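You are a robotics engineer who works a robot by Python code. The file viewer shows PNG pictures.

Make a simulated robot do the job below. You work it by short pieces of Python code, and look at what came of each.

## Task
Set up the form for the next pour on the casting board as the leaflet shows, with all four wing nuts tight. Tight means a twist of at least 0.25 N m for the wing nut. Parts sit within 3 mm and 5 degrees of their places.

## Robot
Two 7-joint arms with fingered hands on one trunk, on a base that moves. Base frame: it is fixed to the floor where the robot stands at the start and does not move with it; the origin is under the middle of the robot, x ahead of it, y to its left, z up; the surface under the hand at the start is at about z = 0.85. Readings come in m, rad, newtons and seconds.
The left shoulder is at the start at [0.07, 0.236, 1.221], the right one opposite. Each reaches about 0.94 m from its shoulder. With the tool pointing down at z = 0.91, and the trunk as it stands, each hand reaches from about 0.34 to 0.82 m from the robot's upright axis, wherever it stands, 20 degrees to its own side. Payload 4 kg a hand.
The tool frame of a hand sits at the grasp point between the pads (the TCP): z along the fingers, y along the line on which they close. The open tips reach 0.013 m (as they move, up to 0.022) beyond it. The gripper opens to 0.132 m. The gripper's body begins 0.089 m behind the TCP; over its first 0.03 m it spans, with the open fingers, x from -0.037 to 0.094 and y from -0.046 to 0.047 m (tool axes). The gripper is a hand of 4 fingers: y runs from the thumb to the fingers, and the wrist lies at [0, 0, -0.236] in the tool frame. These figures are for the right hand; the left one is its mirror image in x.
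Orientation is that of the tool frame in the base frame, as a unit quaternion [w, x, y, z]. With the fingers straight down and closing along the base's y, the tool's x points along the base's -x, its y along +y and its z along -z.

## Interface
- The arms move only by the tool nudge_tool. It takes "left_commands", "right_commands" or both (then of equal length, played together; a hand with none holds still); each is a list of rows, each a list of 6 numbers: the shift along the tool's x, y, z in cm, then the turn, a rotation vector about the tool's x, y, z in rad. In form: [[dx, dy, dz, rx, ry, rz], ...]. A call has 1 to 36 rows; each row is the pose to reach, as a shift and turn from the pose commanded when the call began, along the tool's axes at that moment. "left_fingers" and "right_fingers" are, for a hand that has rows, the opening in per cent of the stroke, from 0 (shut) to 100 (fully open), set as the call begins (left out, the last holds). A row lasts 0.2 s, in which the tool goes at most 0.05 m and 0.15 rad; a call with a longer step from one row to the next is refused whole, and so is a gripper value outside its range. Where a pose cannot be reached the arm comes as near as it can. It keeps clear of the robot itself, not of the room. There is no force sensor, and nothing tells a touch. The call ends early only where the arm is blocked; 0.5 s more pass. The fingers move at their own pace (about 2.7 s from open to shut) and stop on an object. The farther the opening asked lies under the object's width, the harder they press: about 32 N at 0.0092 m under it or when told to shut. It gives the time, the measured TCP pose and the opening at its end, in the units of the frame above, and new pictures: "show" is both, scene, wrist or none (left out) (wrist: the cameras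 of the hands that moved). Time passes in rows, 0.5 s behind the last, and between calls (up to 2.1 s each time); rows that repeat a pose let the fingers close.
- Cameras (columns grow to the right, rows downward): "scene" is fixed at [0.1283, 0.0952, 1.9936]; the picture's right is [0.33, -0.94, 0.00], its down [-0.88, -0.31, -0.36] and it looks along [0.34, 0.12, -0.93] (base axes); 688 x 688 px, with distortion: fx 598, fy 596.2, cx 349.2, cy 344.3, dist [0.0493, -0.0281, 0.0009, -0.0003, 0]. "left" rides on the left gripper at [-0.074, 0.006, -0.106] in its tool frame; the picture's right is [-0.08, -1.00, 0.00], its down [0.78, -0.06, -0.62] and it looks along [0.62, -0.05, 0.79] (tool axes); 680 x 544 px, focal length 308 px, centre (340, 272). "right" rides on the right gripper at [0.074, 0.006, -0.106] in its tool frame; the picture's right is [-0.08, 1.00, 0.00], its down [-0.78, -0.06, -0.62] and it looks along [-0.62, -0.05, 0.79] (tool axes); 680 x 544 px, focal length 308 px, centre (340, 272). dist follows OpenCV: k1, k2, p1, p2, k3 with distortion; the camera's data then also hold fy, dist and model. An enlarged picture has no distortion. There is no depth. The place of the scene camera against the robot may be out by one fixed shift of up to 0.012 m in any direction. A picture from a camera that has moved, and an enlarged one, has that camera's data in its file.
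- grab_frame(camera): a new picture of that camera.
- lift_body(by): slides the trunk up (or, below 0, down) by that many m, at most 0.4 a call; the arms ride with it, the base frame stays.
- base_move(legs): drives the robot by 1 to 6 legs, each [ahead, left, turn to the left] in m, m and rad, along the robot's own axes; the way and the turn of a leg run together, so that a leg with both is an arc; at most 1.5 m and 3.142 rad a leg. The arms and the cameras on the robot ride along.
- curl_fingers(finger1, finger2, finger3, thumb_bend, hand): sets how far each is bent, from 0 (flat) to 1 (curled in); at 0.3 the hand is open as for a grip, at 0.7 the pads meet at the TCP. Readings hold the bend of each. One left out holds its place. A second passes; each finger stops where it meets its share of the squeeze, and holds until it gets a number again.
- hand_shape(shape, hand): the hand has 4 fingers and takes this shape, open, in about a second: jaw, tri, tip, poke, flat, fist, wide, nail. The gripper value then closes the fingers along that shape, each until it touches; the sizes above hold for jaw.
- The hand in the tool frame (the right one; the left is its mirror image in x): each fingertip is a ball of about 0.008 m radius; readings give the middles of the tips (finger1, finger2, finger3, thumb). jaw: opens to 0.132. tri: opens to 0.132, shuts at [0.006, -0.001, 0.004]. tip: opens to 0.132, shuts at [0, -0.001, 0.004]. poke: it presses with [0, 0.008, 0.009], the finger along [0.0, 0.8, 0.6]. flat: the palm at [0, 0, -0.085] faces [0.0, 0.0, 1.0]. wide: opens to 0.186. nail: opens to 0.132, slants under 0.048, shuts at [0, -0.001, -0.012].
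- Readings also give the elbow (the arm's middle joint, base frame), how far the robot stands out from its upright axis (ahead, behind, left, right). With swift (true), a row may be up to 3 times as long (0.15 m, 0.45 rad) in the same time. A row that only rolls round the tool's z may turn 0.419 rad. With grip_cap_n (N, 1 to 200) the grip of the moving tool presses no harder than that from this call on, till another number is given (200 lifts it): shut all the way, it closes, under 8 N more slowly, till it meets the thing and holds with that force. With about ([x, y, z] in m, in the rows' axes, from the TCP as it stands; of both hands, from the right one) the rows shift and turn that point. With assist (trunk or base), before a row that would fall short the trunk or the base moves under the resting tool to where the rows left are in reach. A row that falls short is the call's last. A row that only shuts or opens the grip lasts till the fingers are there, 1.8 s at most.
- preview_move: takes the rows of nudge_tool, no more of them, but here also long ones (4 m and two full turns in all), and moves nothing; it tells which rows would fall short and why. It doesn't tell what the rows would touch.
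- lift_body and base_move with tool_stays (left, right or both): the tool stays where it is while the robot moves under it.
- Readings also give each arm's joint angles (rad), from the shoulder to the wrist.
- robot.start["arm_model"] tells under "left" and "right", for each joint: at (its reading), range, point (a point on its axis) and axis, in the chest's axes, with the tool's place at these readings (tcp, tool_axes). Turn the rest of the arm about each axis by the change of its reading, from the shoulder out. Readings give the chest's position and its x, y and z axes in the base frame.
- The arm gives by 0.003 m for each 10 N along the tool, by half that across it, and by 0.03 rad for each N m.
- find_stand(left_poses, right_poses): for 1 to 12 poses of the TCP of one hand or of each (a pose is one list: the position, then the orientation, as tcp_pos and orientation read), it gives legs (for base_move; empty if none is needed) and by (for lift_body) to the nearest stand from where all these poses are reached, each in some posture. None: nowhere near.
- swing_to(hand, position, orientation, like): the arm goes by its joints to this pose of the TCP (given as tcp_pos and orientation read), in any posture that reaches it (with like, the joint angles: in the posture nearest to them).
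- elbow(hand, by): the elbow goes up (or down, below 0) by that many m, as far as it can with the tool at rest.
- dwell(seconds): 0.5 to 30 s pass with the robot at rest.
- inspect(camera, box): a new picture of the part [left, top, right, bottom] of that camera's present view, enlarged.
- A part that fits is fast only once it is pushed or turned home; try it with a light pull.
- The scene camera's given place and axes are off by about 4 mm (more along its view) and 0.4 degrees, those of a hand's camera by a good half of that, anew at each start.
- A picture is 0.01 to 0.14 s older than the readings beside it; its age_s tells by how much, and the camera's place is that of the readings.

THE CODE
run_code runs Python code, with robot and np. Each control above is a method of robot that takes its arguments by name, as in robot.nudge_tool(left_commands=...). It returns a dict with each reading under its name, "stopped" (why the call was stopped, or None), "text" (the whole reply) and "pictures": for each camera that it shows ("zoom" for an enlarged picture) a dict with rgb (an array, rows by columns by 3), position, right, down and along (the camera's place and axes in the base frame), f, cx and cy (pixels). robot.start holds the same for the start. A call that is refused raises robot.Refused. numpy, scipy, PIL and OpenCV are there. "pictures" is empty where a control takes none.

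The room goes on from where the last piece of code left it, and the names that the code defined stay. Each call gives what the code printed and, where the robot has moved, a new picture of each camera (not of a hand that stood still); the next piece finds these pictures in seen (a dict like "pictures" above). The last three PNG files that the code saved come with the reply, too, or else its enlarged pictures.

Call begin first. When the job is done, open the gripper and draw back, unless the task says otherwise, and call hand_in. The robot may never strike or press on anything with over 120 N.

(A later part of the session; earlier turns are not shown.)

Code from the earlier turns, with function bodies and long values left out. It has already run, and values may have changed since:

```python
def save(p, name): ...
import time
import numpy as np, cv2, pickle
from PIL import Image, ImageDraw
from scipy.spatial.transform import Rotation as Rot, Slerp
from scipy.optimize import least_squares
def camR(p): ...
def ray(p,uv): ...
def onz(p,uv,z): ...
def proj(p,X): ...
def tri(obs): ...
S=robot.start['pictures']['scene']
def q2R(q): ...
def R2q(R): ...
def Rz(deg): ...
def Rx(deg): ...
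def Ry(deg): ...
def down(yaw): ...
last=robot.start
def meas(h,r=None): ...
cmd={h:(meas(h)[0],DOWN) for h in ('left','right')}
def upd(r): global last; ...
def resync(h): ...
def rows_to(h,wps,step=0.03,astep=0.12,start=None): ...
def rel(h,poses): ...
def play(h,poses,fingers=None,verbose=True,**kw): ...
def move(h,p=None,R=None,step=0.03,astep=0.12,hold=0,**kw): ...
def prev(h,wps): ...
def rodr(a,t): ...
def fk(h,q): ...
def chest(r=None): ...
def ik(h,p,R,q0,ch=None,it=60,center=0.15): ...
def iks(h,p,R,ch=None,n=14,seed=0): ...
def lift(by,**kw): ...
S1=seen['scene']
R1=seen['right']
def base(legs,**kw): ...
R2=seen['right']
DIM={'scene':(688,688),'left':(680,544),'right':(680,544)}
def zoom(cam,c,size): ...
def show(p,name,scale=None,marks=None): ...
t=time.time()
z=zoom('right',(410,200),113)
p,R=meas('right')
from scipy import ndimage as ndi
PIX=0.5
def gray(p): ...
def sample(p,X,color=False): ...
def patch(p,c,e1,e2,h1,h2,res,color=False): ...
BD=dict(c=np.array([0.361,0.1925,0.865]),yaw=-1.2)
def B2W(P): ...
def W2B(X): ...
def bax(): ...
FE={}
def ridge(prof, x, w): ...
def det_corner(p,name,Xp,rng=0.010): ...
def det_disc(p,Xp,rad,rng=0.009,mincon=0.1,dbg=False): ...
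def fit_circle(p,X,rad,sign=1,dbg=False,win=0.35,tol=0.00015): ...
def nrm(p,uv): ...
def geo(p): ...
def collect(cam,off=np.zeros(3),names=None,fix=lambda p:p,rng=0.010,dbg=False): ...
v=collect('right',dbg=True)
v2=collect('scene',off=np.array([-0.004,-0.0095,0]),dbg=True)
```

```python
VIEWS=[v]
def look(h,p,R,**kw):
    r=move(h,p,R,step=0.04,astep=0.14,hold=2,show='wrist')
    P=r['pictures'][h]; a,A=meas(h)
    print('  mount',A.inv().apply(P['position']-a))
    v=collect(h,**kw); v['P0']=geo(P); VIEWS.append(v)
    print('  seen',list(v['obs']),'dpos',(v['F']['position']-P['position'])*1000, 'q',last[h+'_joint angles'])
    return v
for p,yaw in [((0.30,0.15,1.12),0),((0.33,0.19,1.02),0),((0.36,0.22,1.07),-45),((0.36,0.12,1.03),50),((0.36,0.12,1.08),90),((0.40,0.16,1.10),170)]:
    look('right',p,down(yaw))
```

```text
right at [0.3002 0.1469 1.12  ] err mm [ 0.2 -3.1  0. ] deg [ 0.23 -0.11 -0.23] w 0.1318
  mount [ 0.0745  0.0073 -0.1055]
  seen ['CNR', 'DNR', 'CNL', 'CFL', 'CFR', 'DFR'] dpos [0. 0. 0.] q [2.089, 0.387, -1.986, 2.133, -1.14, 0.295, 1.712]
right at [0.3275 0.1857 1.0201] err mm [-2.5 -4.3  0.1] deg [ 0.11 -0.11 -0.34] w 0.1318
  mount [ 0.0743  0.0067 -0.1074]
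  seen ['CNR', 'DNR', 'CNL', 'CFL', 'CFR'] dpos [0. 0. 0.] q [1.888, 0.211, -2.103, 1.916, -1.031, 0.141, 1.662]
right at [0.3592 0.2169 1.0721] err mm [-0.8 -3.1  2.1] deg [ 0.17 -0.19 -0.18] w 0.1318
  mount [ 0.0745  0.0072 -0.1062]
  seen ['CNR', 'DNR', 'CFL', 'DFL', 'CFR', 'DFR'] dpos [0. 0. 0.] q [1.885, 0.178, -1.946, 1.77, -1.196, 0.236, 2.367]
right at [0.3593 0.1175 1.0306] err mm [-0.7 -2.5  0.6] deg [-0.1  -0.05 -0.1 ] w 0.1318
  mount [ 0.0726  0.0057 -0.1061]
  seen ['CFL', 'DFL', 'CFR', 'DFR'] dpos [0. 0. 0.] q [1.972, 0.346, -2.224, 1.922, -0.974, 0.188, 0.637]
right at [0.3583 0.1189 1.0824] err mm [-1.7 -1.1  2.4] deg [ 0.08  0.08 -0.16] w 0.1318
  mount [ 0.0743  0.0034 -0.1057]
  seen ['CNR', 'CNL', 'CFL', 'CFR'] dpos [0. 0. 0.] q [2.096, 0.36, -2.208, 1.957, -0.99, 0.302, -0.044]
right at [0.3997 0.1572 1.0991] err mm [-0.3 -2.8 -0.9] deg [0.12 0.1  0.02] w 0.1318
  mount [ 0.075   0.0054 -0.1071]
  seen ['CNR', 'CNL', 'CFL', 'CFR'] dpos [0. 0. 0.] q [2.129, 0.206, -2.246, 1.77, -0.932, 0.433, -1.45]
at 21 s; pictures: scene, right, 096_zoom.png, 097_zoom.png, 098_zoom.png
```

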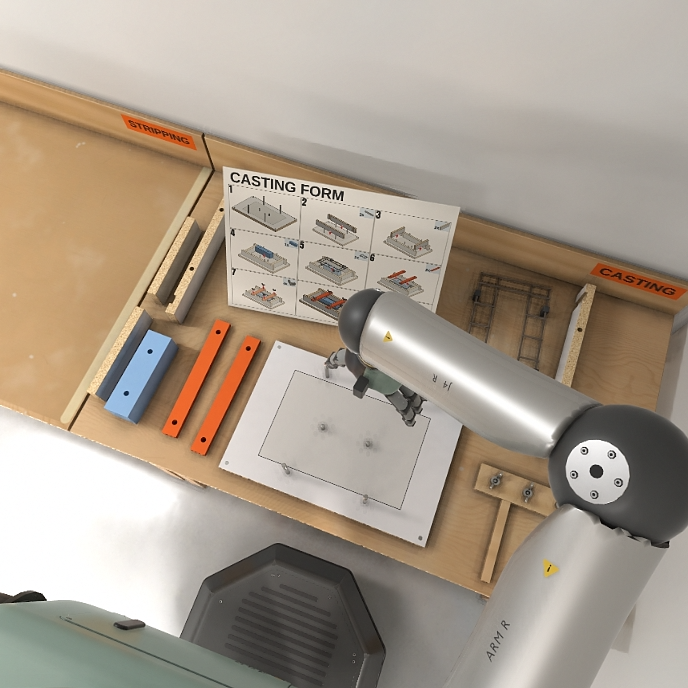

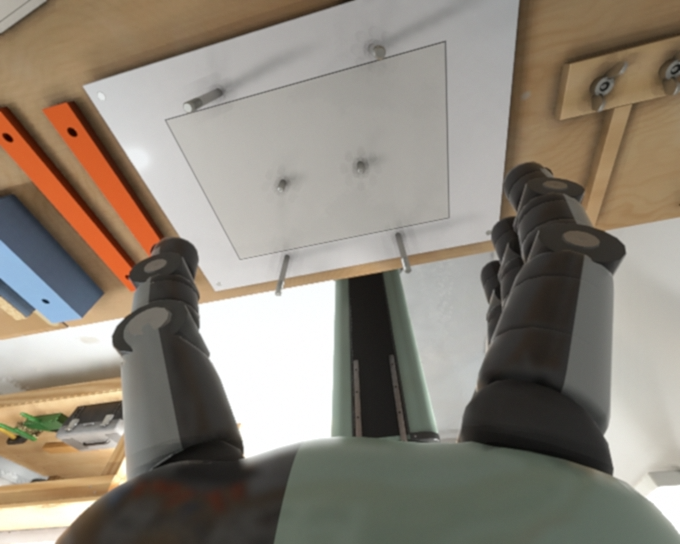

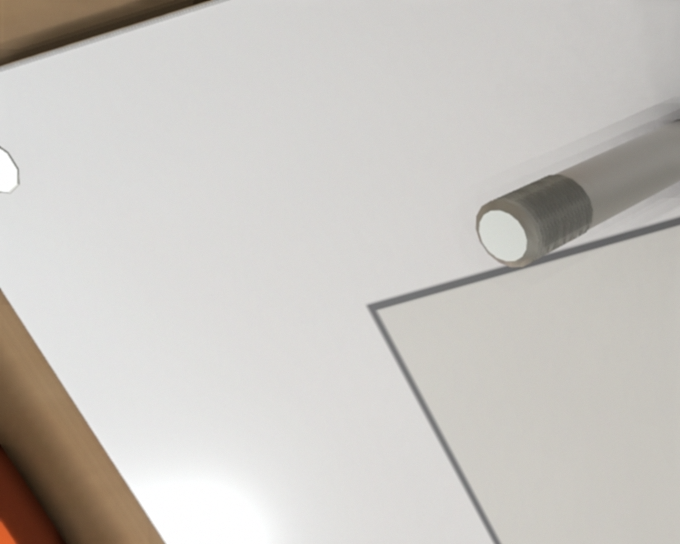

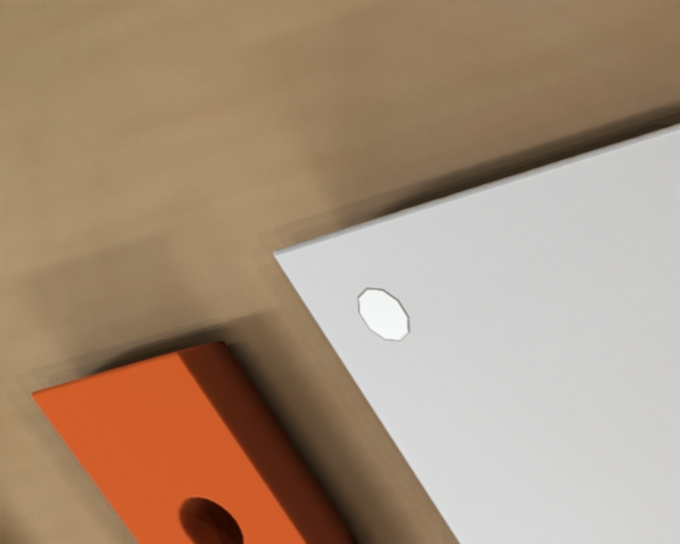

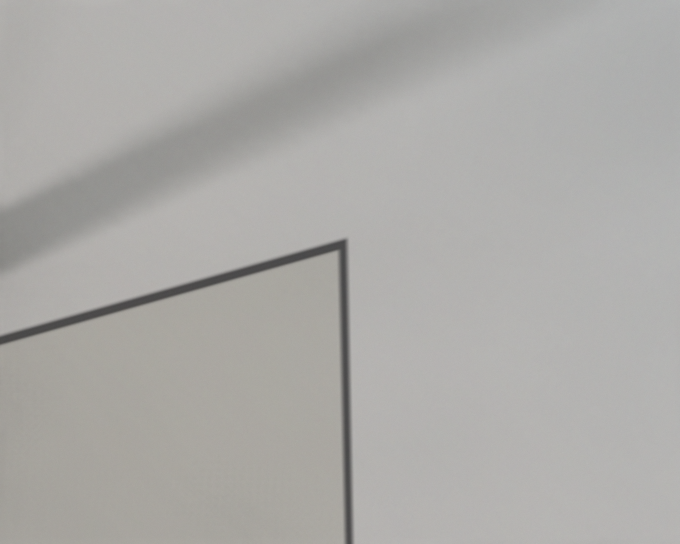

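```python
move('right',[0.22,-0.14,1.10],down(60),step=0.035,astep=0.14)
print(last['stands out'],last['right_elbow'],last['right_joint angles'])
vs=collect('scene',off=np.array([-0.004,-0.0095,0]),dbg=True)
S3=vs['F']
prev('left',[([0.33,0.55,1.12],down(120)),([0.30,0.24,1.12],down(180))])
show(S3,'a.png')
```

```text
STOPPED: stopped in row 14 (right hand): the arm was blocked; the commanded pose is now the measured one
!! time: 24.0
left_tcp_pos: [0.0833, 0.9387, 1.1473]
left_orientation: [0.0, -0.382, 0.924, 0.0]
left_gripper_width: 0.132
left_shape: jaw
left_bend: [0.3, 0.3, 0.3, 0.3]
left_fingertips: [[-0.0229, 0.0741, 0.0051], [0.0003, 0.0736, 0.0049], [0.0233, 0.0746, 0.0048], [-0.0001, -0.0762, 0.0039]]
left_joint angles: [0.473, 2.234, -1.044, 1.674, -1.044, 0.531, -2.59]
left_elbow: [-0.1212, 0.744, 1.5591]
right_tcp_pos: [0.2489, -0.0966, 1.1012]
right_orientation: [0.001, -0.626, 0.78, -0.001]
right_gripper_width: 0.1318
right_shape: jaw
right_bend: [0.3, 0.3, 0.3, 0.3]
right_fingertips: [[0.023, 0.07
err [28.9 43.4  1.2] [-0.0421 -0.1571 17.4985]
Traceback (most recent call last):
  File "code16", line 2, in <module>
    move('right',[0.22,-0.14,1.10],down(60),step=0.035,astep=0.14)
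    ~~~~^^^^^^^^^^^^^^^^^^^^^^^^^^^^^^^^^^^^^^^^^^^^^^^^^^^^^^^^^^
  File "code6", line 56, in move
    return play(h,poses,**kw)
  File "code6", line 50, in play
    print('!!',r['text'][:600]); print('err',e,ea); resync(h); raise RuntimeError('move fell short')
                                                               ^^^^^^^^^^^^^^^^^^^^^^^^^^^^^^^^^^^^^
RuntimeError: move fell short
at 24 s; pictures: scene, right
```

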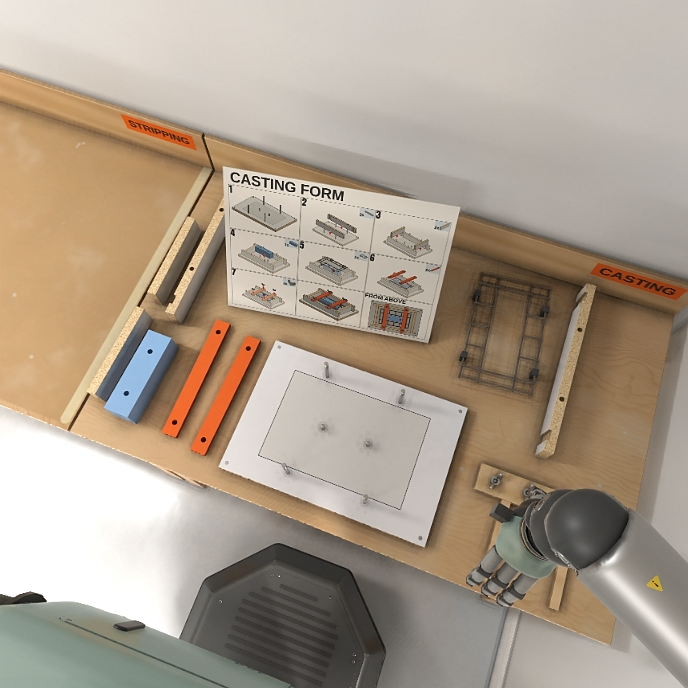

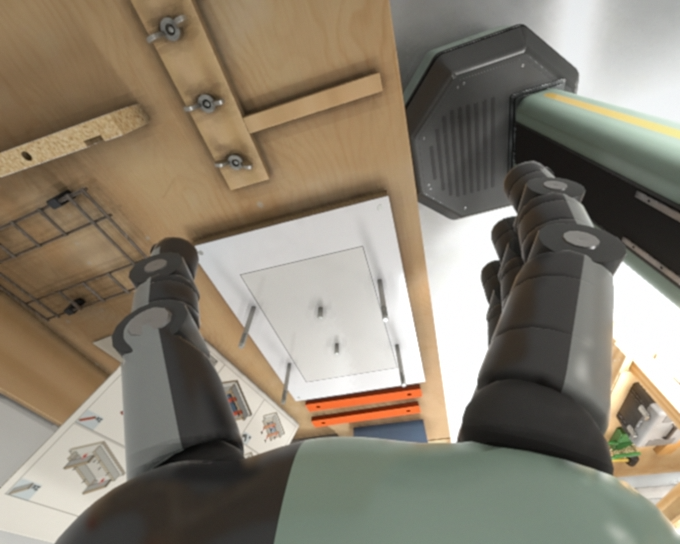

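```python
print(last['text'])
R3=seen['right']; S3=seen['scene']
# skirting board in the scene camera
for uv in [(490,680),(503,612),(500,680),(518,612)]:
    print(uv,onz(S3,uv,0.0),onz(S3,uv,0.08))
r=robot.inspect(camera='scene',box=[450,550,588,688]); show(r['pictures']['zoom'],'a.png')
```

```text
time: 24.0
left_tcp_pos: [0.0833, 0.9387, 1.1473]
left_orientation: [0.0, -0.382, 0.924, 0.0]
left_gripper_width: 0.132
left_shape: jaw
left_bend: [0.3, 0.3, 0.3, 0.3]
left_fingertips: [[-0.0229, 0.0741, 0.0051], [0.0003, 0.0736, 0.0049], [0.0233, 0.0746, 0.0048], [-0.0001, -0.0762, 0.0039]]
left_joint angles: [0.473, 2.234, -1.044, 1.674, -1.044, 0.531, -2.59]
left_elbow: [-0.1212, 0.744, 1.5591]
right_tcp_pos: [0.2489, -0.0966, 1.1012]
right_orientation: [0.001, -0.626, 0.78, -0.001]
right_gripper_width: 0.1318
right_shape: jaw
right_bend: [0.3, 0.3, 0.3, 0.3]
right_fingertips: [[0.023, 0.0743, 0.0053], [-0.0005, 0.0741, 0.0051], [-0.0229, 0.0738, 0.0048], [0.0004, -0.0746, 0.0038]]
right_joint angles: [2.318, 1.15, -2.314, 2.388, -1.333, 0.157, -0.204]
right_elbow: [0.0838, -0.3237, 1.474]
right joints allow a turn about the tool's z of: [3.142, -2.793]
trunk travel left (down, up): [-0.859, 0.081]
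robot x, y, heading: [-0.1196, 0.2208, 0.0]
stands out: [0.455, 0.288, 0.802, 0.618]
chest position: [-0.1167, 0.2232, 1.3799]
chest axes: [[1.0, -0.0012, -0.0015], [0.0012, 1.0, -0.0018], [0.0015, 0.0018, 1.0]]
stopped in row 14 (right hand): the arm was blocked; the commanded pose is now the measured one
(490, 680) [ 0.0006 -0.3824  0.    ] [ 0.0057 -0.3632  0.08  ]
(503, 612) [ 0.1874 -0.3758  0.    ] [ 0.185  -0.3569  0.08  ]
(500, 680) [ 0.0103 -0.4096  0.    ] [ 0.015  -0.3893  0.08  ]
(518, 612) [ 0.2026 -0.4182  0.    ] [ 0.1996 -0.3976  0.08  ]
at 24 s; pictures: a.png
```

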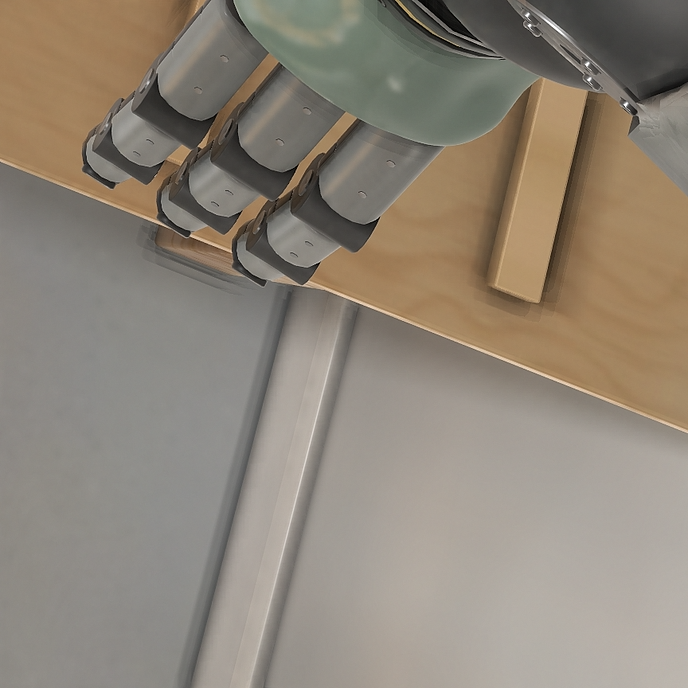

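```python
base([[0,0.09,0]])
def follow(h,poses,q0=None,ch=None,center=0.0):
    q=np.array(last[h+'_joint angles'] if q0 is None else q0,float); out=[]
    c,C=ch or chest()
    for p,R in poses:
        q,e,mg,el=ik(h,p,R,q,ch,it=12 if center else 6,center=center)
        x,X,P,A=fk(h,q)
        out.append((q,e,mg.min(),el,C@P[4]+c,C@P[5]+c))
    return out
# replay of the last move
ch=(np.array([-0.1167,0.2232,1.3799]),np.eye(3))
ps=rows_to('right',[([0.2489,-0.0966,1.1012],down(77.5))],start=(np.array([0.40,0.157,1.1]),down(170)))
for c in (0,0.05,0.15):
    o=follow('right',ps,[2.129,0.206,-2.246,1.77,-0.932,0.433,-1.45],ch,c)
    print(c,o[-1][0],o[-1][3])
print(last['right_elbow'],last['stands out'])
```

```text
base [-0.1189, 0.3071, -0.001] out [0.456, 0.288, 0.804, 0.615]
0 [ 2.4052  1.1018 -2.4406  2.3774 -1.262   0.1714 -0.2077] [ 0.085  -0.3154  1.4934]
0.05 [ 2.25    1.1644 -2.2387  2.3724 -1.3712  0.1543 -0.2165] [ 0.0865 -0.3239  1.4651]
0.15 [ 2.2354  1.1687 -2.2204  2.372  -1.3798  0.1529 -0.2171] [ 0.0866 -0.3245  1.4628]
[0.0882, -0.2335, 1.4752] [0.456, 0.288, 0.804, 0.615]
at 26 s; pictures: scene, right, left
```

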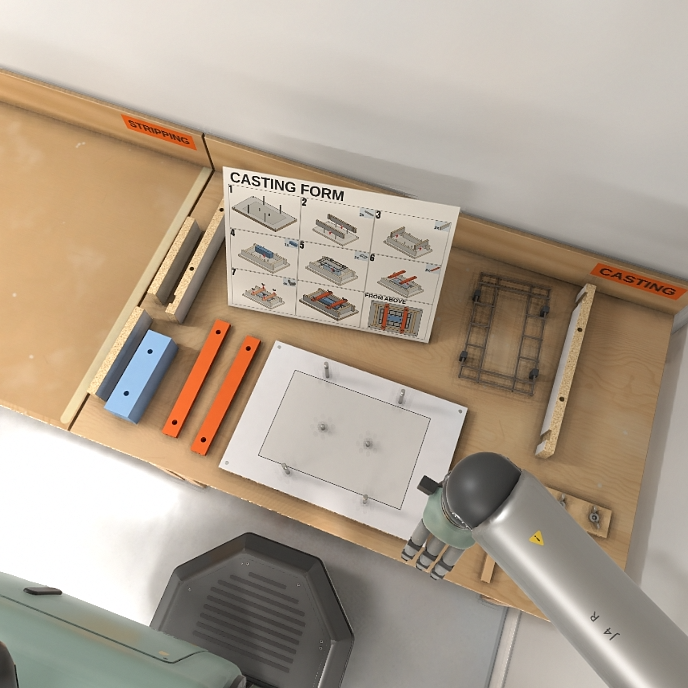

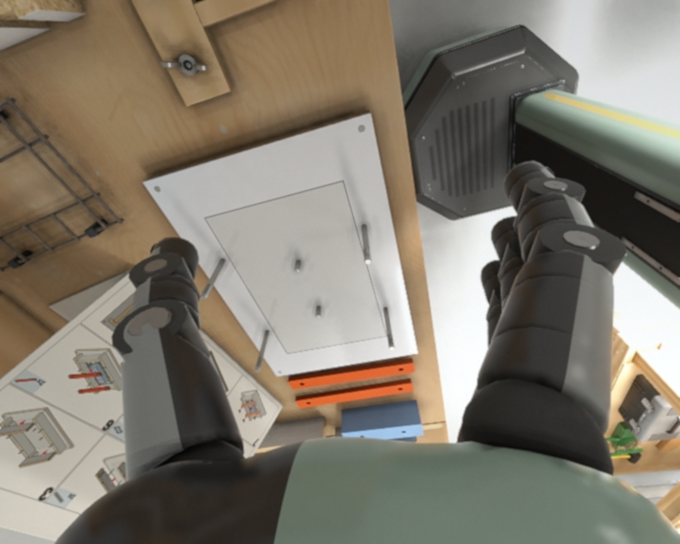

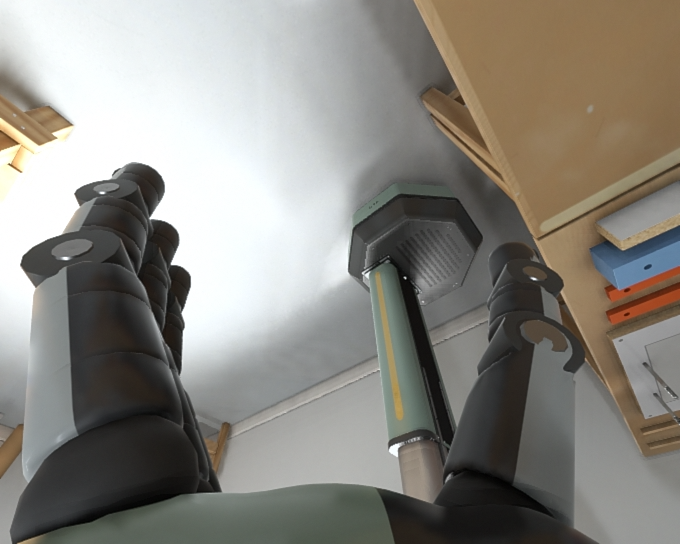

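```python
WALL_Y=-0.39
def guard(h,poses,verbose=False):
    idx=sorted(set(list(range(0,len(poses),2))+[len(poses)-1])); ps=[poses[i] for i in idx]
    ey=9; my=9; er=0
    for c in (0,0.1):
        o=follow(h,ps,center=c)
        ey=min(ey,min(a[3][1] for a in o)); wy=min(min(a[4][1],a[5][1]) for a in o)
        if c: my=min(a[2] for a in o); er=max(a[1] for a in o); qf=o[-1][0]
    now=last[h+'_elbow'][1]
    if verbose: print('guard',h,'elbow y %.3f wrist y %.3f margin %.2f err %.4f'%(ey,wy,my,er),qf.round(2))
    if (ey<WALL_Y+0.115 and ey<now-0.003) or wy<WALL_Y+0.085: raise RuntimeError('guard: elbow y %.3f wrist y %.3f too near the wall'%(ey,wy))
    if er>0.004: raise RuntimeError('guard: unreachable %.3f q %s'%(er,qf))
_play=play
def play(h,poses,fingers=None,verbose=True,check=True,**kw):
    if check and (max(np.linalg.norm(p-cmd[h][0]) for p,R in poses)>0.012 or max((cmd[h][1].inv()*R).magnitude() for p,R in poses)>0.1): guard(h,poses)
    r=_play(h,poses,fingers,verbose,**kw)
    if last['right_elbow'][1]<WALL_Y+0.12: print('NOTE right elbow',last['right_elbow'])
    return r
def path(h,wps,step=0.035,astep=0.13,hold=0,**kw):
    poses=rows_to(h,wps,step,astep); poses+=[poses[-1]]*hold
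    return play(h,poses,**kw)
guard('left',rows_to('left',[([0.30,0.62,1.13],down(120)),([0.30,0.30,1.12],down(180))]),True)
prev('left',[([0.30,0.62,1.13],down(120)),([0.30,0.30,1.12],down(180))])
path('left',[([0.30,0.62,1.13],down(120))])
vs=collect('scene',off=np.array([-0.004,-0.0095,0]),dbg=True)
show(vs['F'],'a.png')
```

```text
guard left elbow y 0.711 wrist y 0.435 margin 0.00 err 0.1673 [-1.15  2.57  1.34  2.02 -1.27  0.26  1.8 ]
Traceback (most recent call last):
  File "code19", line 23, in <module>
    guard('left',rows_to('left',[([0.30,0.62,1.13],down(120)),([0.30,0.30,1.12],down(180))]),True)
    ~~~~~^^^^^^^^^^^^^^^^^^^^^^^^^^^^^^^^^^^^^^^^^^^^^^^^^^^^^^^^^^^^^^^^^^^^^^^^^^^^^^^^^^^^^^^^^
  File "code19", line 13, in guard
    if er>0.004: raise RuntimeError('guard: unreachable %.3f q %s'%(er,qf))
                 ^^^^^^^^^^^^^^^^^^^^^^^^^^^^^^^^^^^^^^^^^^^^^^^^^^^^^^^^^^
RuntimeError: guard: unreachable 0.167 q [-1.1519  2.5656  1.3425  2.0185 -1.2739  0.2584  1.797 ]
at 26 s; pictures: none, as the robot has not moved
```

```python
tgt=[0.30,0.62,1.15]
for o in iks('left',tgt,down(150),n=14): print(o[0].round(2),round(o[1],2),o[2].round(3))
q1,e,mg,el=ik('left',tgt,down(150),[2.0,0.5,-2.1,1.9,-1.0,0.2,0.5],center=0.03)
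print(q1,e,mg.min(),el)
c,C=chest(); q0=np.array(last['left_joint angles'])
for s in np.linspace(0,1,9):
    x,X,P,A=fk('left',q0+(q1-q0)*s); print((C@x+c).round(2),(C@P[3]+c).round(2),(C@X)[:,2].round(2))
```

```text
[-0.54  2.3   0.52  2.22 -1.06  0.38  0.61] 0.26 [0.098 0.795 1.575]
[ 2.41  0.98 -2.34  2.21 -1.29  0.33  0.57] 0.18 [0.106 0.823 1.524]
[ 2.56 -0.37  2.54  2.24  0.66  0.45  0.99] 0.02 [0.152 0.439 1.642]
[ 2.3493  1.0081 -2.2543  2.203  -1.3473  0.314   0.567 ] 1.3597399555105182e-16 0.11878024134368714 [0.1087 0.8285 1.5104]
[0.08 1.03 1.15] [-0.13  0.84  1.56] [ 0. -0. -1.]
[0.1  0.96 1.08] [-0.14  0.86  1.5 ] [ 0.05 -0.19 -0.98]
[0.15 0.87 1.03] [-0.12  0.88  1.44] [ 0.06 -0.35 -0.93]
[0.2  0.79 1.02] [-0.09  0.89  1.4 ] [ 0.04 -0.46 -0.89]
[0.24 0.71 1.03] [-0.04  0.9   1.38] [-0.01 -0.5  -0.87]
[0.26 0.65 1.05] [0.01 0.89 1.38] [-0.07 -0.47 -0.88]
[0.28 0.62 1.08] [0.06 0.88 1.4 ] [-0.09 -0.37 -0.93]
[0.29 0.61 1.11] [0.1  0.86 1.45] [-0.07 -0.21 -0.98]
[0.3  0.62 1.15] [0.11 0.83 1.51] [-0.  0. -1.]
at 26 s; pictures: none, as the robot has not moved
```

```python
def swing(h,p,R,like=None):
    kw={} if like is None else dict(like=[float(x) for x in like])
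    r=upd(robot.swing_to(hand=h,position=[float(x) for x in p],orientation=R2q(R),**kw))
    cmd[h]=(np.array(p,float),R); a,A=meas(h)
    print('swing',h,a,(a-p)*1000,np.degrees((A*R.inv()).as_rotvec()),last[h+'_joint angles'],last[h+'_elbow'])
    if np.linalg.norm(a-p)>0.008: resync(h)
    return r
swing('left',np.array(tgt),down(150),like=[2.35,1.0,-2.28,2.2,-1.32,0.32,0.57])
vs=collect('scene',off=np.array([-0.004,-0.0095,0]),dbg=True)
show(vs['F'],'a.png')
```

```text
swing left [0.2999 0.6193 1.1501] [-0.1 -0.7  0.1] [-0.2213  0.0593 -0.1285] [2.339, 1.037, -2.227, 2.217, -1.372, 0.309, 0.559] [0.1073, 0.8286, 1.5061]
CNR [ -94.   -150.22   -0.  ]
CNL [-93.57 131.8   -0.  ]
  circle r 3.83 sd 0.108
DNL [-126.98  181.07    0.  ]
CFL [ 87.57 131.33   0.  ]
  circle r 3.87 sd 0.115
DFL [121.37 180.07   0.  ]
CFR [  87.34 -150.68    0.  ]
  circle r 3.85 sd 0.110
DFR [ 121.14 -199.98    0.  ]
at 32 s; pictures: scene, right, left, a.png
```

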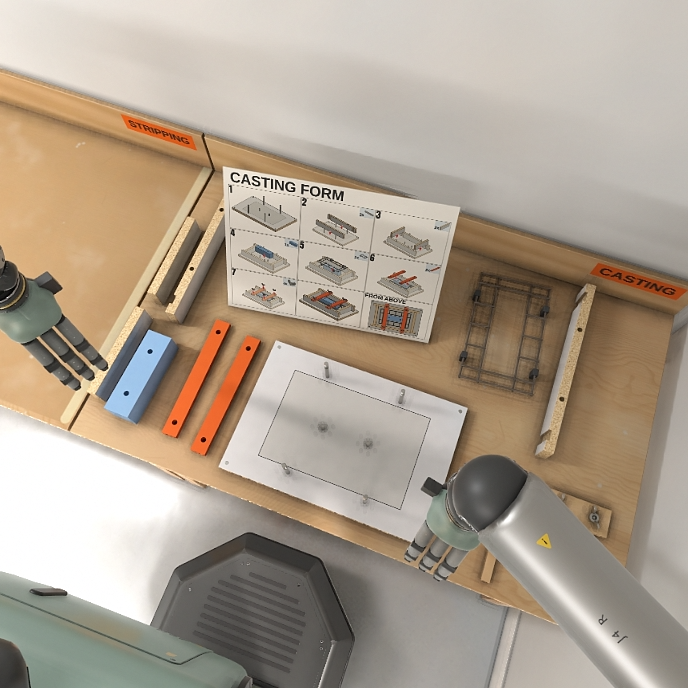

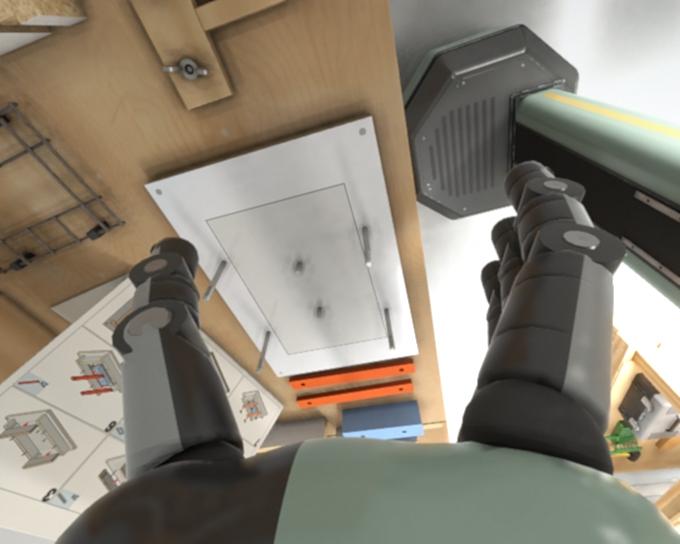

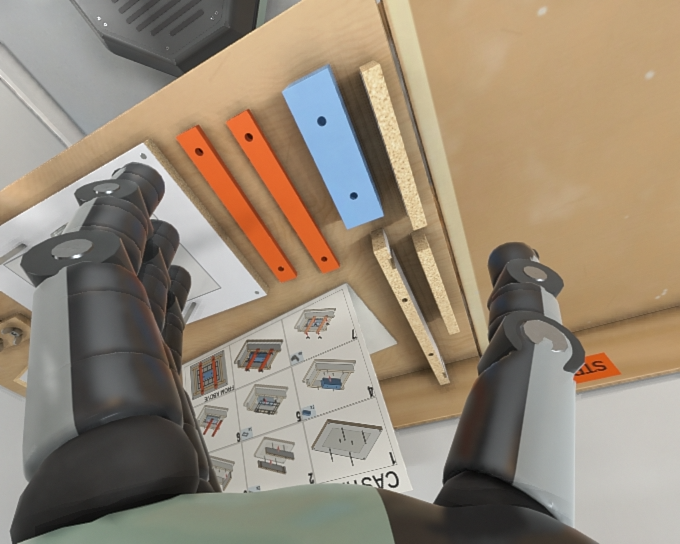

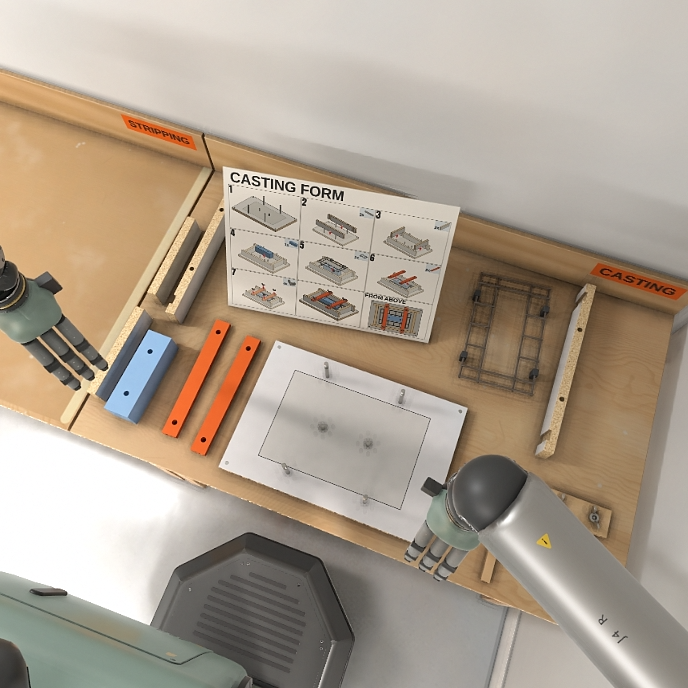

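```python
vs['obs']['DNR']=v2['obs']['DNR']
LP1=seen['left']; LP1['cam']='left'
LZ1=[zoom('left',(370,150),200),zoom('left',(400,300),200),zoom('left',(260,190),200)]
vR=collect('right'); VIEWS.append(vR); print(list(vR['obs']))
for p,yaw in [((0.30,0.26,1.12),180),((0.33,0.23,1.02),180),((0.36,0.24,1.07),215),((0.36,0.28,1.03),130),((0.36,0.29,1.08),90),((0.40,0.25,1.10),15)]:
    look('left',p,down(yaw))
show(VIEWS[-2]['F'],'a.png')
```

```text
['CNR', 'DNR', 'CFL', 'CFR', 'DFR']
left at [0.3002 0.259  1.1223] err mm [ 0.2 -1.   2.3] deg [ 0.    0.11 -0.11] w 0.132
  mount [-0.0733  0.0049 -0.1055]
  seen ['CNR', 'DNR', 'CNL', 'CFL', 'DFL', 'CFR'] dpos [0. 0. 0.] q [2.028, 0.054, -1.878, 1.869, -1.168, 0.356, 1.812]
left at [0.3298 0.2289 1.0203] err mm [-0.2 -1.1  0.3] deg [-0.11  0.34 -0.34] w 0.132
  mount [-0.0719  0.0061 -0.1056]
  seen ['CNR', 'CNL', 'CFL', 'DFL'] dpos [0. 0. 0.] q [1.845, -0.091, -2.033, 1.639, -1.065, 0.241, 1.721]
left at [0.3602 0.2397 1.0707] err mm [ 0.2 -0.3  0.7] deg [ 0.14 -0.07 -0.09] w 0.132
  mount [-0.0723  0.0072 -0.1039]
  seen ['CNL', 'CFL', 'CFR', 'DFR'] dpos [0. 0. 0.] q [1.855, -0.028, -1.92, 1.576, -1.213, 0.281, 2.213]
left at [0.3604 0.2794 1.0297] err mm [ 0.4 -0.6 -0.3] deg [ 0.15  0.31 -0.05] w 0.132
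  mount [-0.0752  0.0053 -0.105 ]
  seen ['CFL', 'DFL', 'CFR', 'DFR'] dpos [0. 0. 0.] q [1.97, -0.016, -2.194, 1.702, -0.902, 0.323, 0.826]
left at [0.36   0.2895 1.0802] err mm [ 0.  -0.5  0.2] deg [ 0.08 -0.08  0.  ] w 0.132
  mount [-0.0744  0.0053 -0.1049]
  seen ['CNR', 'DNR', 'CNL', 'CFL', 'DFL', 'CFR', 'DFR'] dpos [0. 0. 0.] q [2.147, -0.009, -2.244, 1.778, -0.805, 0.431, 0.185]
left at [0.4004 0.2504 1.1001] err mm [0.4 0.4 0.1] deg [ 0.07  0.36 -0.18] w 0.132
  mount [-0.0733  0.003  -0.1038]
  seen ['CNR', 'DNR', 'CNL', 'DNL', 'CFL', 'CFR', 'DFR'] dpos [0. 0. 0.] q [2.119, -0.119, -2.232, 1.532, -0.855, 0.572, -1.21]
at 45 s; pictures: scene, left, a.png
```

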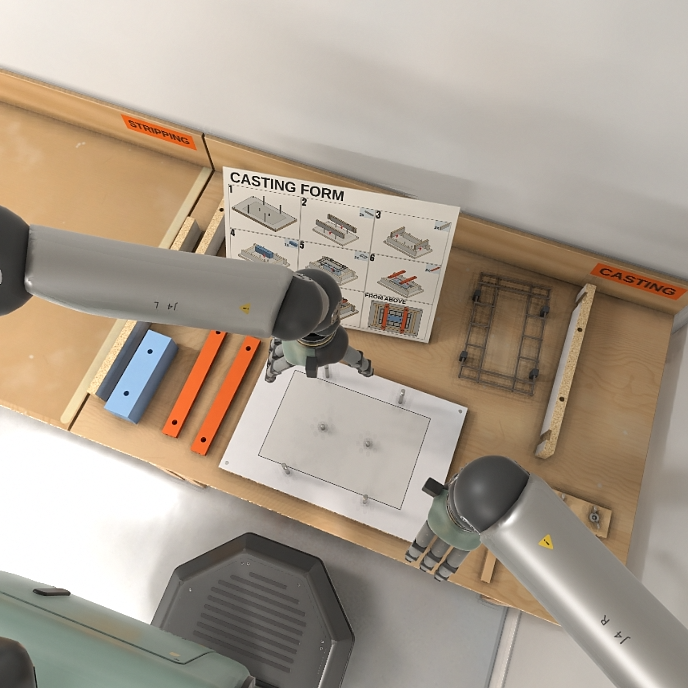

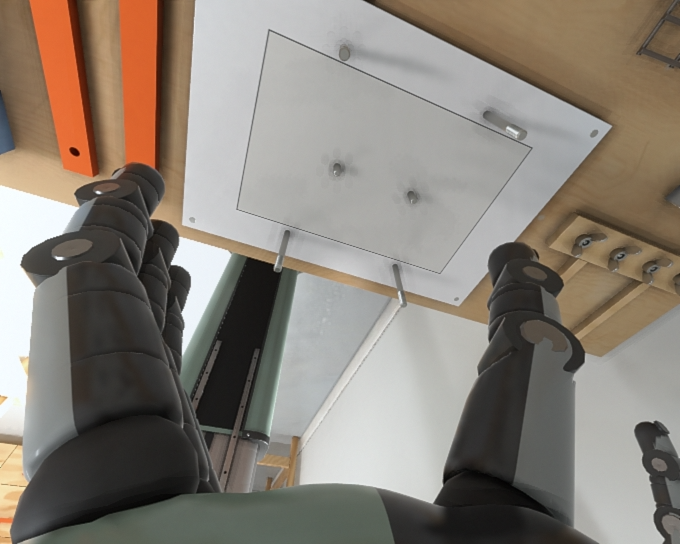

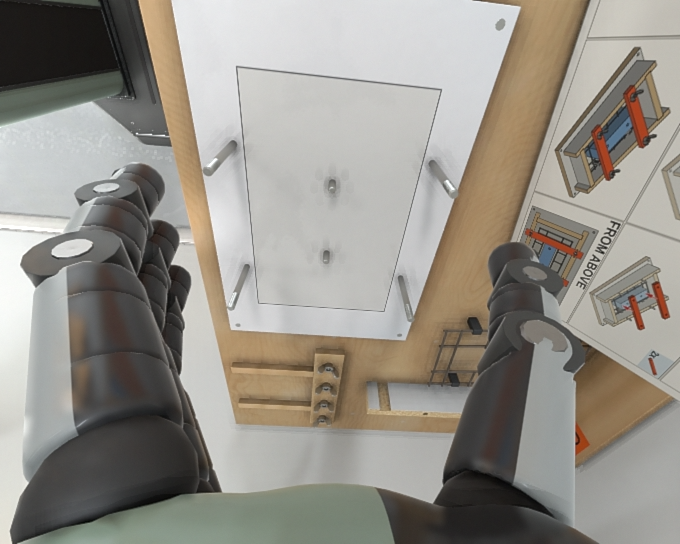

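```python
def orth(p): 
    U,_,Vt=np.linalg.svd(camR(p)); return U@Vt
def applyc(p,c):
    M=orth(p); pos=np.array(p['position'])+M.T@c[:3]; M2=Rot.from_rotvec(c[3:6]).as_matrix()@M
    return pos,M2
ALL=VIEWS+[vs]
def feat(x,n):
    a,b=np.sign(FE[n][:2])
    P=np.array([a*x[4],b*x[5],0]) if n[0]=='C' else np.array([a*x[6],b*x[7],x[8]])
    return Rz(x[3]).apply(P)+x[:3]
CI={'left':9,'right':15,'scene':21}
def resid(x,det=False):
    r=[];D=[]
    for v in ALL:
        pos,M=applyc(v['F'],x[CI[v['cam']]:CI[v['cam']]+6]); rr=[]
        for n,o in v['obs'].items():
            c=M@(feat(x,n)-pos); rr+=list((c[:2]/c[2]-o)*c[2]*1000)
        r+=rr; D.append(np.array(rr))
    if det: return D
    pri=np.r_[x[9:12]/0.003,x[12:15]/0.005,x[15:18]/0.003,x[18:21]/0.005,x[21:24]/0.012,x[24:27]/0.008,x[8]/0.0005]*0.15
    return np.r_[r,pri]
x0=np.r_[BD['c'],BD['yaw'],0.09,0.14,0.124,0.189,0,np.zeros(18)]
s=least_squares(resid,x0,x_scale=np.r_[[1e-3]*3,0.1,[1e-3]*23],loss='soft_l1',f_scale=0.3)
x=s.x; print('board',x[:4],'dims',x[4:9]*1000)
for k,i in CI.items(): print(k,x[i:i+3]*1000,np.degrees(x[i+3:i+6]))
for v,d in zip(ALL,resid(x,True)): print(v['cam'],d.round(2))
```

```text
board [ 0.3575  0.1925  0.8778 -1.1314] dims [ 88.9502 138.3795 122.1063 186.3796   0.3265]
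left [ 1.9518  2.5886 -3.1207] [0.1383 0.1123 0.0369]
right [-2.2652  8.7298 -7.5337] [-0.5154 -0.1155 -0.0462]
scene [-5.4954  4.736  10.1254] [-0.4425  0.2023  0.134 ]
right [ 1.18 -0.83  1.55 -0.86  0.08 -0.96  0.42 -1.38  0.25 -1.37  0.92 -1.02  1.11 -0.79]
right [ 0.01  0.3   0.22  0.12 -0.81  0.43 -0.44  0.12 -0.22  0.55 -0.15  0.87]
right [ 0.63  0.14  0.71  0.01 -0.32 -0.03  0.38 -0.35  0.38  0.48]
right [-0.33  0.33 -0.6   0.23 -1.57  0.45 -2.24  0.71 -0.66  0.34 -0.59  0.64]
right [ 0.86  0.06  0.92  0.52  0.07 -0.62 -0.19 -0.33]
right [0.7  0.14 1.43 0.05 1.48 0.77 1.46 0.41]
right [-0.03 -0.74 -0.15  0.35 -0.27  0.02 -0.43 -0.55]
right [-0.43 -1.04 -0.15 -0.75 -0.79  0.09 -0.73 -0.7  -0.83 -0.43]
left [0.7  1.07 1.05 1.24 0.05 0.49 0.36 0.22 0.38 0.27 1.15 0.21]
left [-1.59 -0.79  0.02 -1.44 -0.06 -0.72  0.12 -0.57]
left [ 1.25 -1.15  0.85 -0.69 -0.31 -0.52 -0.26 -0.13]
left [-0.31  1.55 -0.16  1.73  0.18  0.69  0.44  0.51]
left [ 0.11 -0.16  0.04 -0.41 -0.04  0.55  0.12  0.73  0.37  0.79 -0.23  0.12 -0.16  0.07]
left [-0.73 -0.25 -0.95 -0.14 -0.87 -0.35 -0.61 -0.22 -1.17 -0.37 -0.22 -0.01  0.13 -0.1 ]
scene [ 0.18  0.02 -0.06 -0.11 -0.01  0.19  0.08  0.01  0.05 -0.05  0.07  0.02 -0.14 -0.09 -0.17  0.02]
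at 45 s; pictures: none, as the robot has not moved
```

```python
def resid2(x,det=False,sig=0.0008,siga=0.002,fixscale=None):
    r=[];D=[]
    for k,v in enumerate(ALL):
        ci=CI[v['cam']]; d=x[30+6*k:36+6*k]
        pos,M=applyc(v['F'],x[ci:ci+6]+(d if v['cam']!='scene' else 0)); rr=[]
        fs=1+x[27+(ci-9)//6]
        for n,o in v['obs'].items():
            c=M@(feat(x,n)-pos); rr+=list((fs*c[:2]/c[2]-o)*c[2]*1000)
        r+=[a/0.06 for a in rr]+list(d[:3]/sig)+list(d[3:]/siga); D.append(np.array(rr))
    if det: return D
    pri=np.r_[x[9:12]/0.004,x[12:15]/0.005,x[15:18]/0.004,x[18:21]/0.005,x[21:24]/0.012,x[24:27]/0.008,x[8]/0.0005,x[27:30]/0.005]
    if fixscale: pri=np.r_[pri,(x[5]-fixscale)/1e-5]
    return np.r_[r,pri]
for fsx in (None,0.14):
    x0=np.r_[x[:27],np.zeros(3+6*len(ALL))]
    s=least_squares(resid2,x0,x_scale=np.r_[[1e-3]*3,0.1,[1e-3]*(len(x0)-4)],kwargs=dict(fixscale=fsx))
    y=s.x; cov=np.linalg.inv(s.jac.T@s.jac); sd=np.sqrt(np.diag(cov))
    print('cost',s.cost,'board',y[:4],sd[:4],'dims',y[4:9]*1000,sd[4:9]*1000,'f',y[27:30],sd[27:30])
    for k,i in CI.items(): print(k,y[i:i+3]*1000,np.degrees(y[i+3:i+6]),sd[i:i+3]*1000)
for k,(v,d) in enumerate(zip(ALL,resid2(y,True))): print(v['cam'],'rms %.3f'%d.std(),(y[30+6*k:33+6*k]*1000).round(2),np.degrees(y[33+6*k:36+6*k]).round(2))
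```

```text
cost 37.94732615471214 board [ 0.3578  0.1927  0.8697 -1.1319] [0.0003 0.0003 0.0029 0.1388] dims [ 89.351  138.9594 122.5492 187.3373   0.1951] [0.2317 0.3604 0.3181 0.4864 0.0407] f [ 0.0001 -0.      0.    ] [0.0005 0.0005 0.0024]
left [ 0.8754 -0.4737  1.905 ] [-0.0772 -0.0823 -0.0107] [0.4735 1.7584 2.1897]
right [-0.6807  2.1135 -2.7303] [-0.2255  0.0636  0.1038] [0.4879 1.7577 2.1924]
scene [-3.7789  5.4362 12.8582] [-0.3817  0.2866  0.1134] [1.1715 1.4292 4.0702]
cost 42.113537310878826 board [ 0.3577  0.1927  0.867  -1.1371] [0.0003 0.0003 0.0028 0.1384] dims [ 90.0186 139.9992 123.4648 188.7392   0.197 ] [0.0145 0.01   0.0236 0.0263 0.0407] f [ 0.0001 -0.0001 -0.0002] [0.0005 0.0005 0.0023]
left [ 1.0936 -1.4012  1.6728] [-0.0781 -0.08   -0.0144] [0.4682 1.7288 2.1882]
right [-0.7097  1.1526 -3.2778] [-0.2268  0.0662  0.0991] [0.4889 1.7259 2.1842]
scene [-3.7029  5.1737  7.2317] [-0.3806  0.2857  0.1081] [1.1726 1.4264 3.5758]
right rms 0.035 [ 0.8  -0.56 -0.76] [-0.04 -0.04 -0.05]
right rms 0.027 [-0.59  0.93 -0.18] [-0.01  0.02 -0.05]
right rms 0.017 [0.1  0.37 1.03] [ 0.03 -0.    0.02]
right rms 0.028 [-0.41  0.3   1.23] [ 0.05  0.02 -0.05]
right rms 0.029 [-0.63 -0.22 -0.26] [ 0.06 -0.    0.04]
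right rms 0.013 [0.63 0.2  0.27] [ 0.02 -0.03  0.05]
right rms 0.007 [-0.28  0.28 -0.39] [-0.04 -0.04  0.06]
right rms 0.046 [ 0.36 -1.25 -1.07] [-0.11  0.08 -0.01]
left rms 0.035 [0.38 0.25 0.27] [ 0.07 -0.06  0.  ]
left rms 0.025 [-0.21 -0.96 -0.12] [ 0.   -0.03  0.06]
left rms 0.010 [ 0.74  0.43 -0.04] [-0.04 -0.02  0.08]
left rms 0.021 [0.26 0.44 0.72] [ 0.03 -0.05 -0.04]
left rms 0.028 [ 0.36 -0.17 -0.22] [-0.01  0.09 -0.06]
left rms 0.031 [-1.5  -0.04 -0.54] [-0.06  0.06 -0.04]
scene rms 0.061 [0. 0. 0.] [0. 0. 0.]
at 45 s; pictures: none, as the robot has not moved
```

```python
BD['c']=y[:3].copy(); BD['yaw']=y[3]
for n in FE:
    a,b=np.sign(FE[n][:2]); FE[n]=np.array([a*0.09,b*0.14,0]) if n[0]=='C' else np.array([a*y[6],b*y[7],y[8]])
def tryl(h,p,R):
    try: guard(h,rows_to(h,[(p,R)]),True)
    except RuntimeError as e: print(e); return
    return look(h,p,R)
tryl('left',(0.36,0.27,1.10),Rx(28)*down(90))
tryl('left',(0.36,0.33,1.05),Rx(-25)*down(90))
tryl('left',(0.33,0.27,1.09),Ry(-25)*down(180))
tryl('left',(0.36,0.27,1.10),Ry(25)*down(180))
tryl('left',(0.34,0.27,1.06),Rx(-30)*down(180))
show(VIEWS[-2]['F'],'a.png')
```

```text
guard left elbow y 0.380 wrist y 0.148 margin 0.00 err 0.0347 [ 2.03 -0.4  -2.24  1.24 -1.43  0.68 -0.13]
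guard: unreachable 0.035 q [ 2.029  -0.4014 -2.2384  1.2391 -1.4322  0.681  -0.1299]
guard left elbow y 0.494 wrist y 0.264 margin 0.36 err 0.0000 [ 1.67  0.62 -1.86  1.93 -0.9   0.11 -0.24]
left at [0.36   0.33   1.0513] err mm [0.  0.  1.3] deg [-0.07  0.13  0.22] w 0.132
  mount [-0.075   0.0042 -0.1042]
  seen ['CNR', 'CFL', 'CFR', 'DFR'] dpos [0. 0. 0.] q [1.822, 0.565, -2.044, 1.962, -0.75, 0.152, -0.161]
guard left elbow y 0.500 wrist y 0.264 margin 0.24 err 0.0000 [ 2.03 -0.03 -1.97  2.08 -1.21 -0.17  2.07]
left at [0.3308 0.2708 1.0892] err mm [ 0.8  0.8 -0.8] deg [-0.09  0.18 -0.14] w 0.132
  mount [-0.0735  0.006  -0.1071]
  seen ['CFL', 'DFL', 'CFR', 'DFR'] dpos [0. 0. 0.] q [2.002, -0.024, -1.937, 2.075, -1.246, -0.18, 2.068]
guard left elbow y 0.470 wrist y 0.254 margin 0.27 err 0.0000 [ 1.95 -0.13 -2.22  1.24 -1.13  1.    1.32]
left at [0.36   0.2707 1.1002] err mm [0.  0.7 0.2] deg [ 0.2   0.07 -0.16] w 0.132
  mount [-0.0728  0.0063 -0.1054]
  seen ['CNR', 'DNR', 'CNL', 'CFL', 'DFL'] dpos [0. 0. 0.] q [1.909, -0.124, -2.145, 1.204, -1.257, 0.946, 1.244]
guard left elbow y 0.521 wrist y 0.285 margin 0.33 err 0.0000 [ 1.68  0.53 -1.87  1.97 -0.79  0.07  1.44]
left at [0.3389 0.2694 1.0601] err mm [-1.1 -0.6  0.1] deg [ 0.09  0.05 -0.25] w 0.132
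  mount [-0.072   0.0033 -0.1062]
  seen ['CNR', 'CNL', 'CFL', 'CFR', 'DFR'] dpos [0. 0. 0.] q [1.702, 0.52, -1.897, 1.981, -0.764, 0.065, 1.456]
at 54 s; pictures: scene, left, a.png
```

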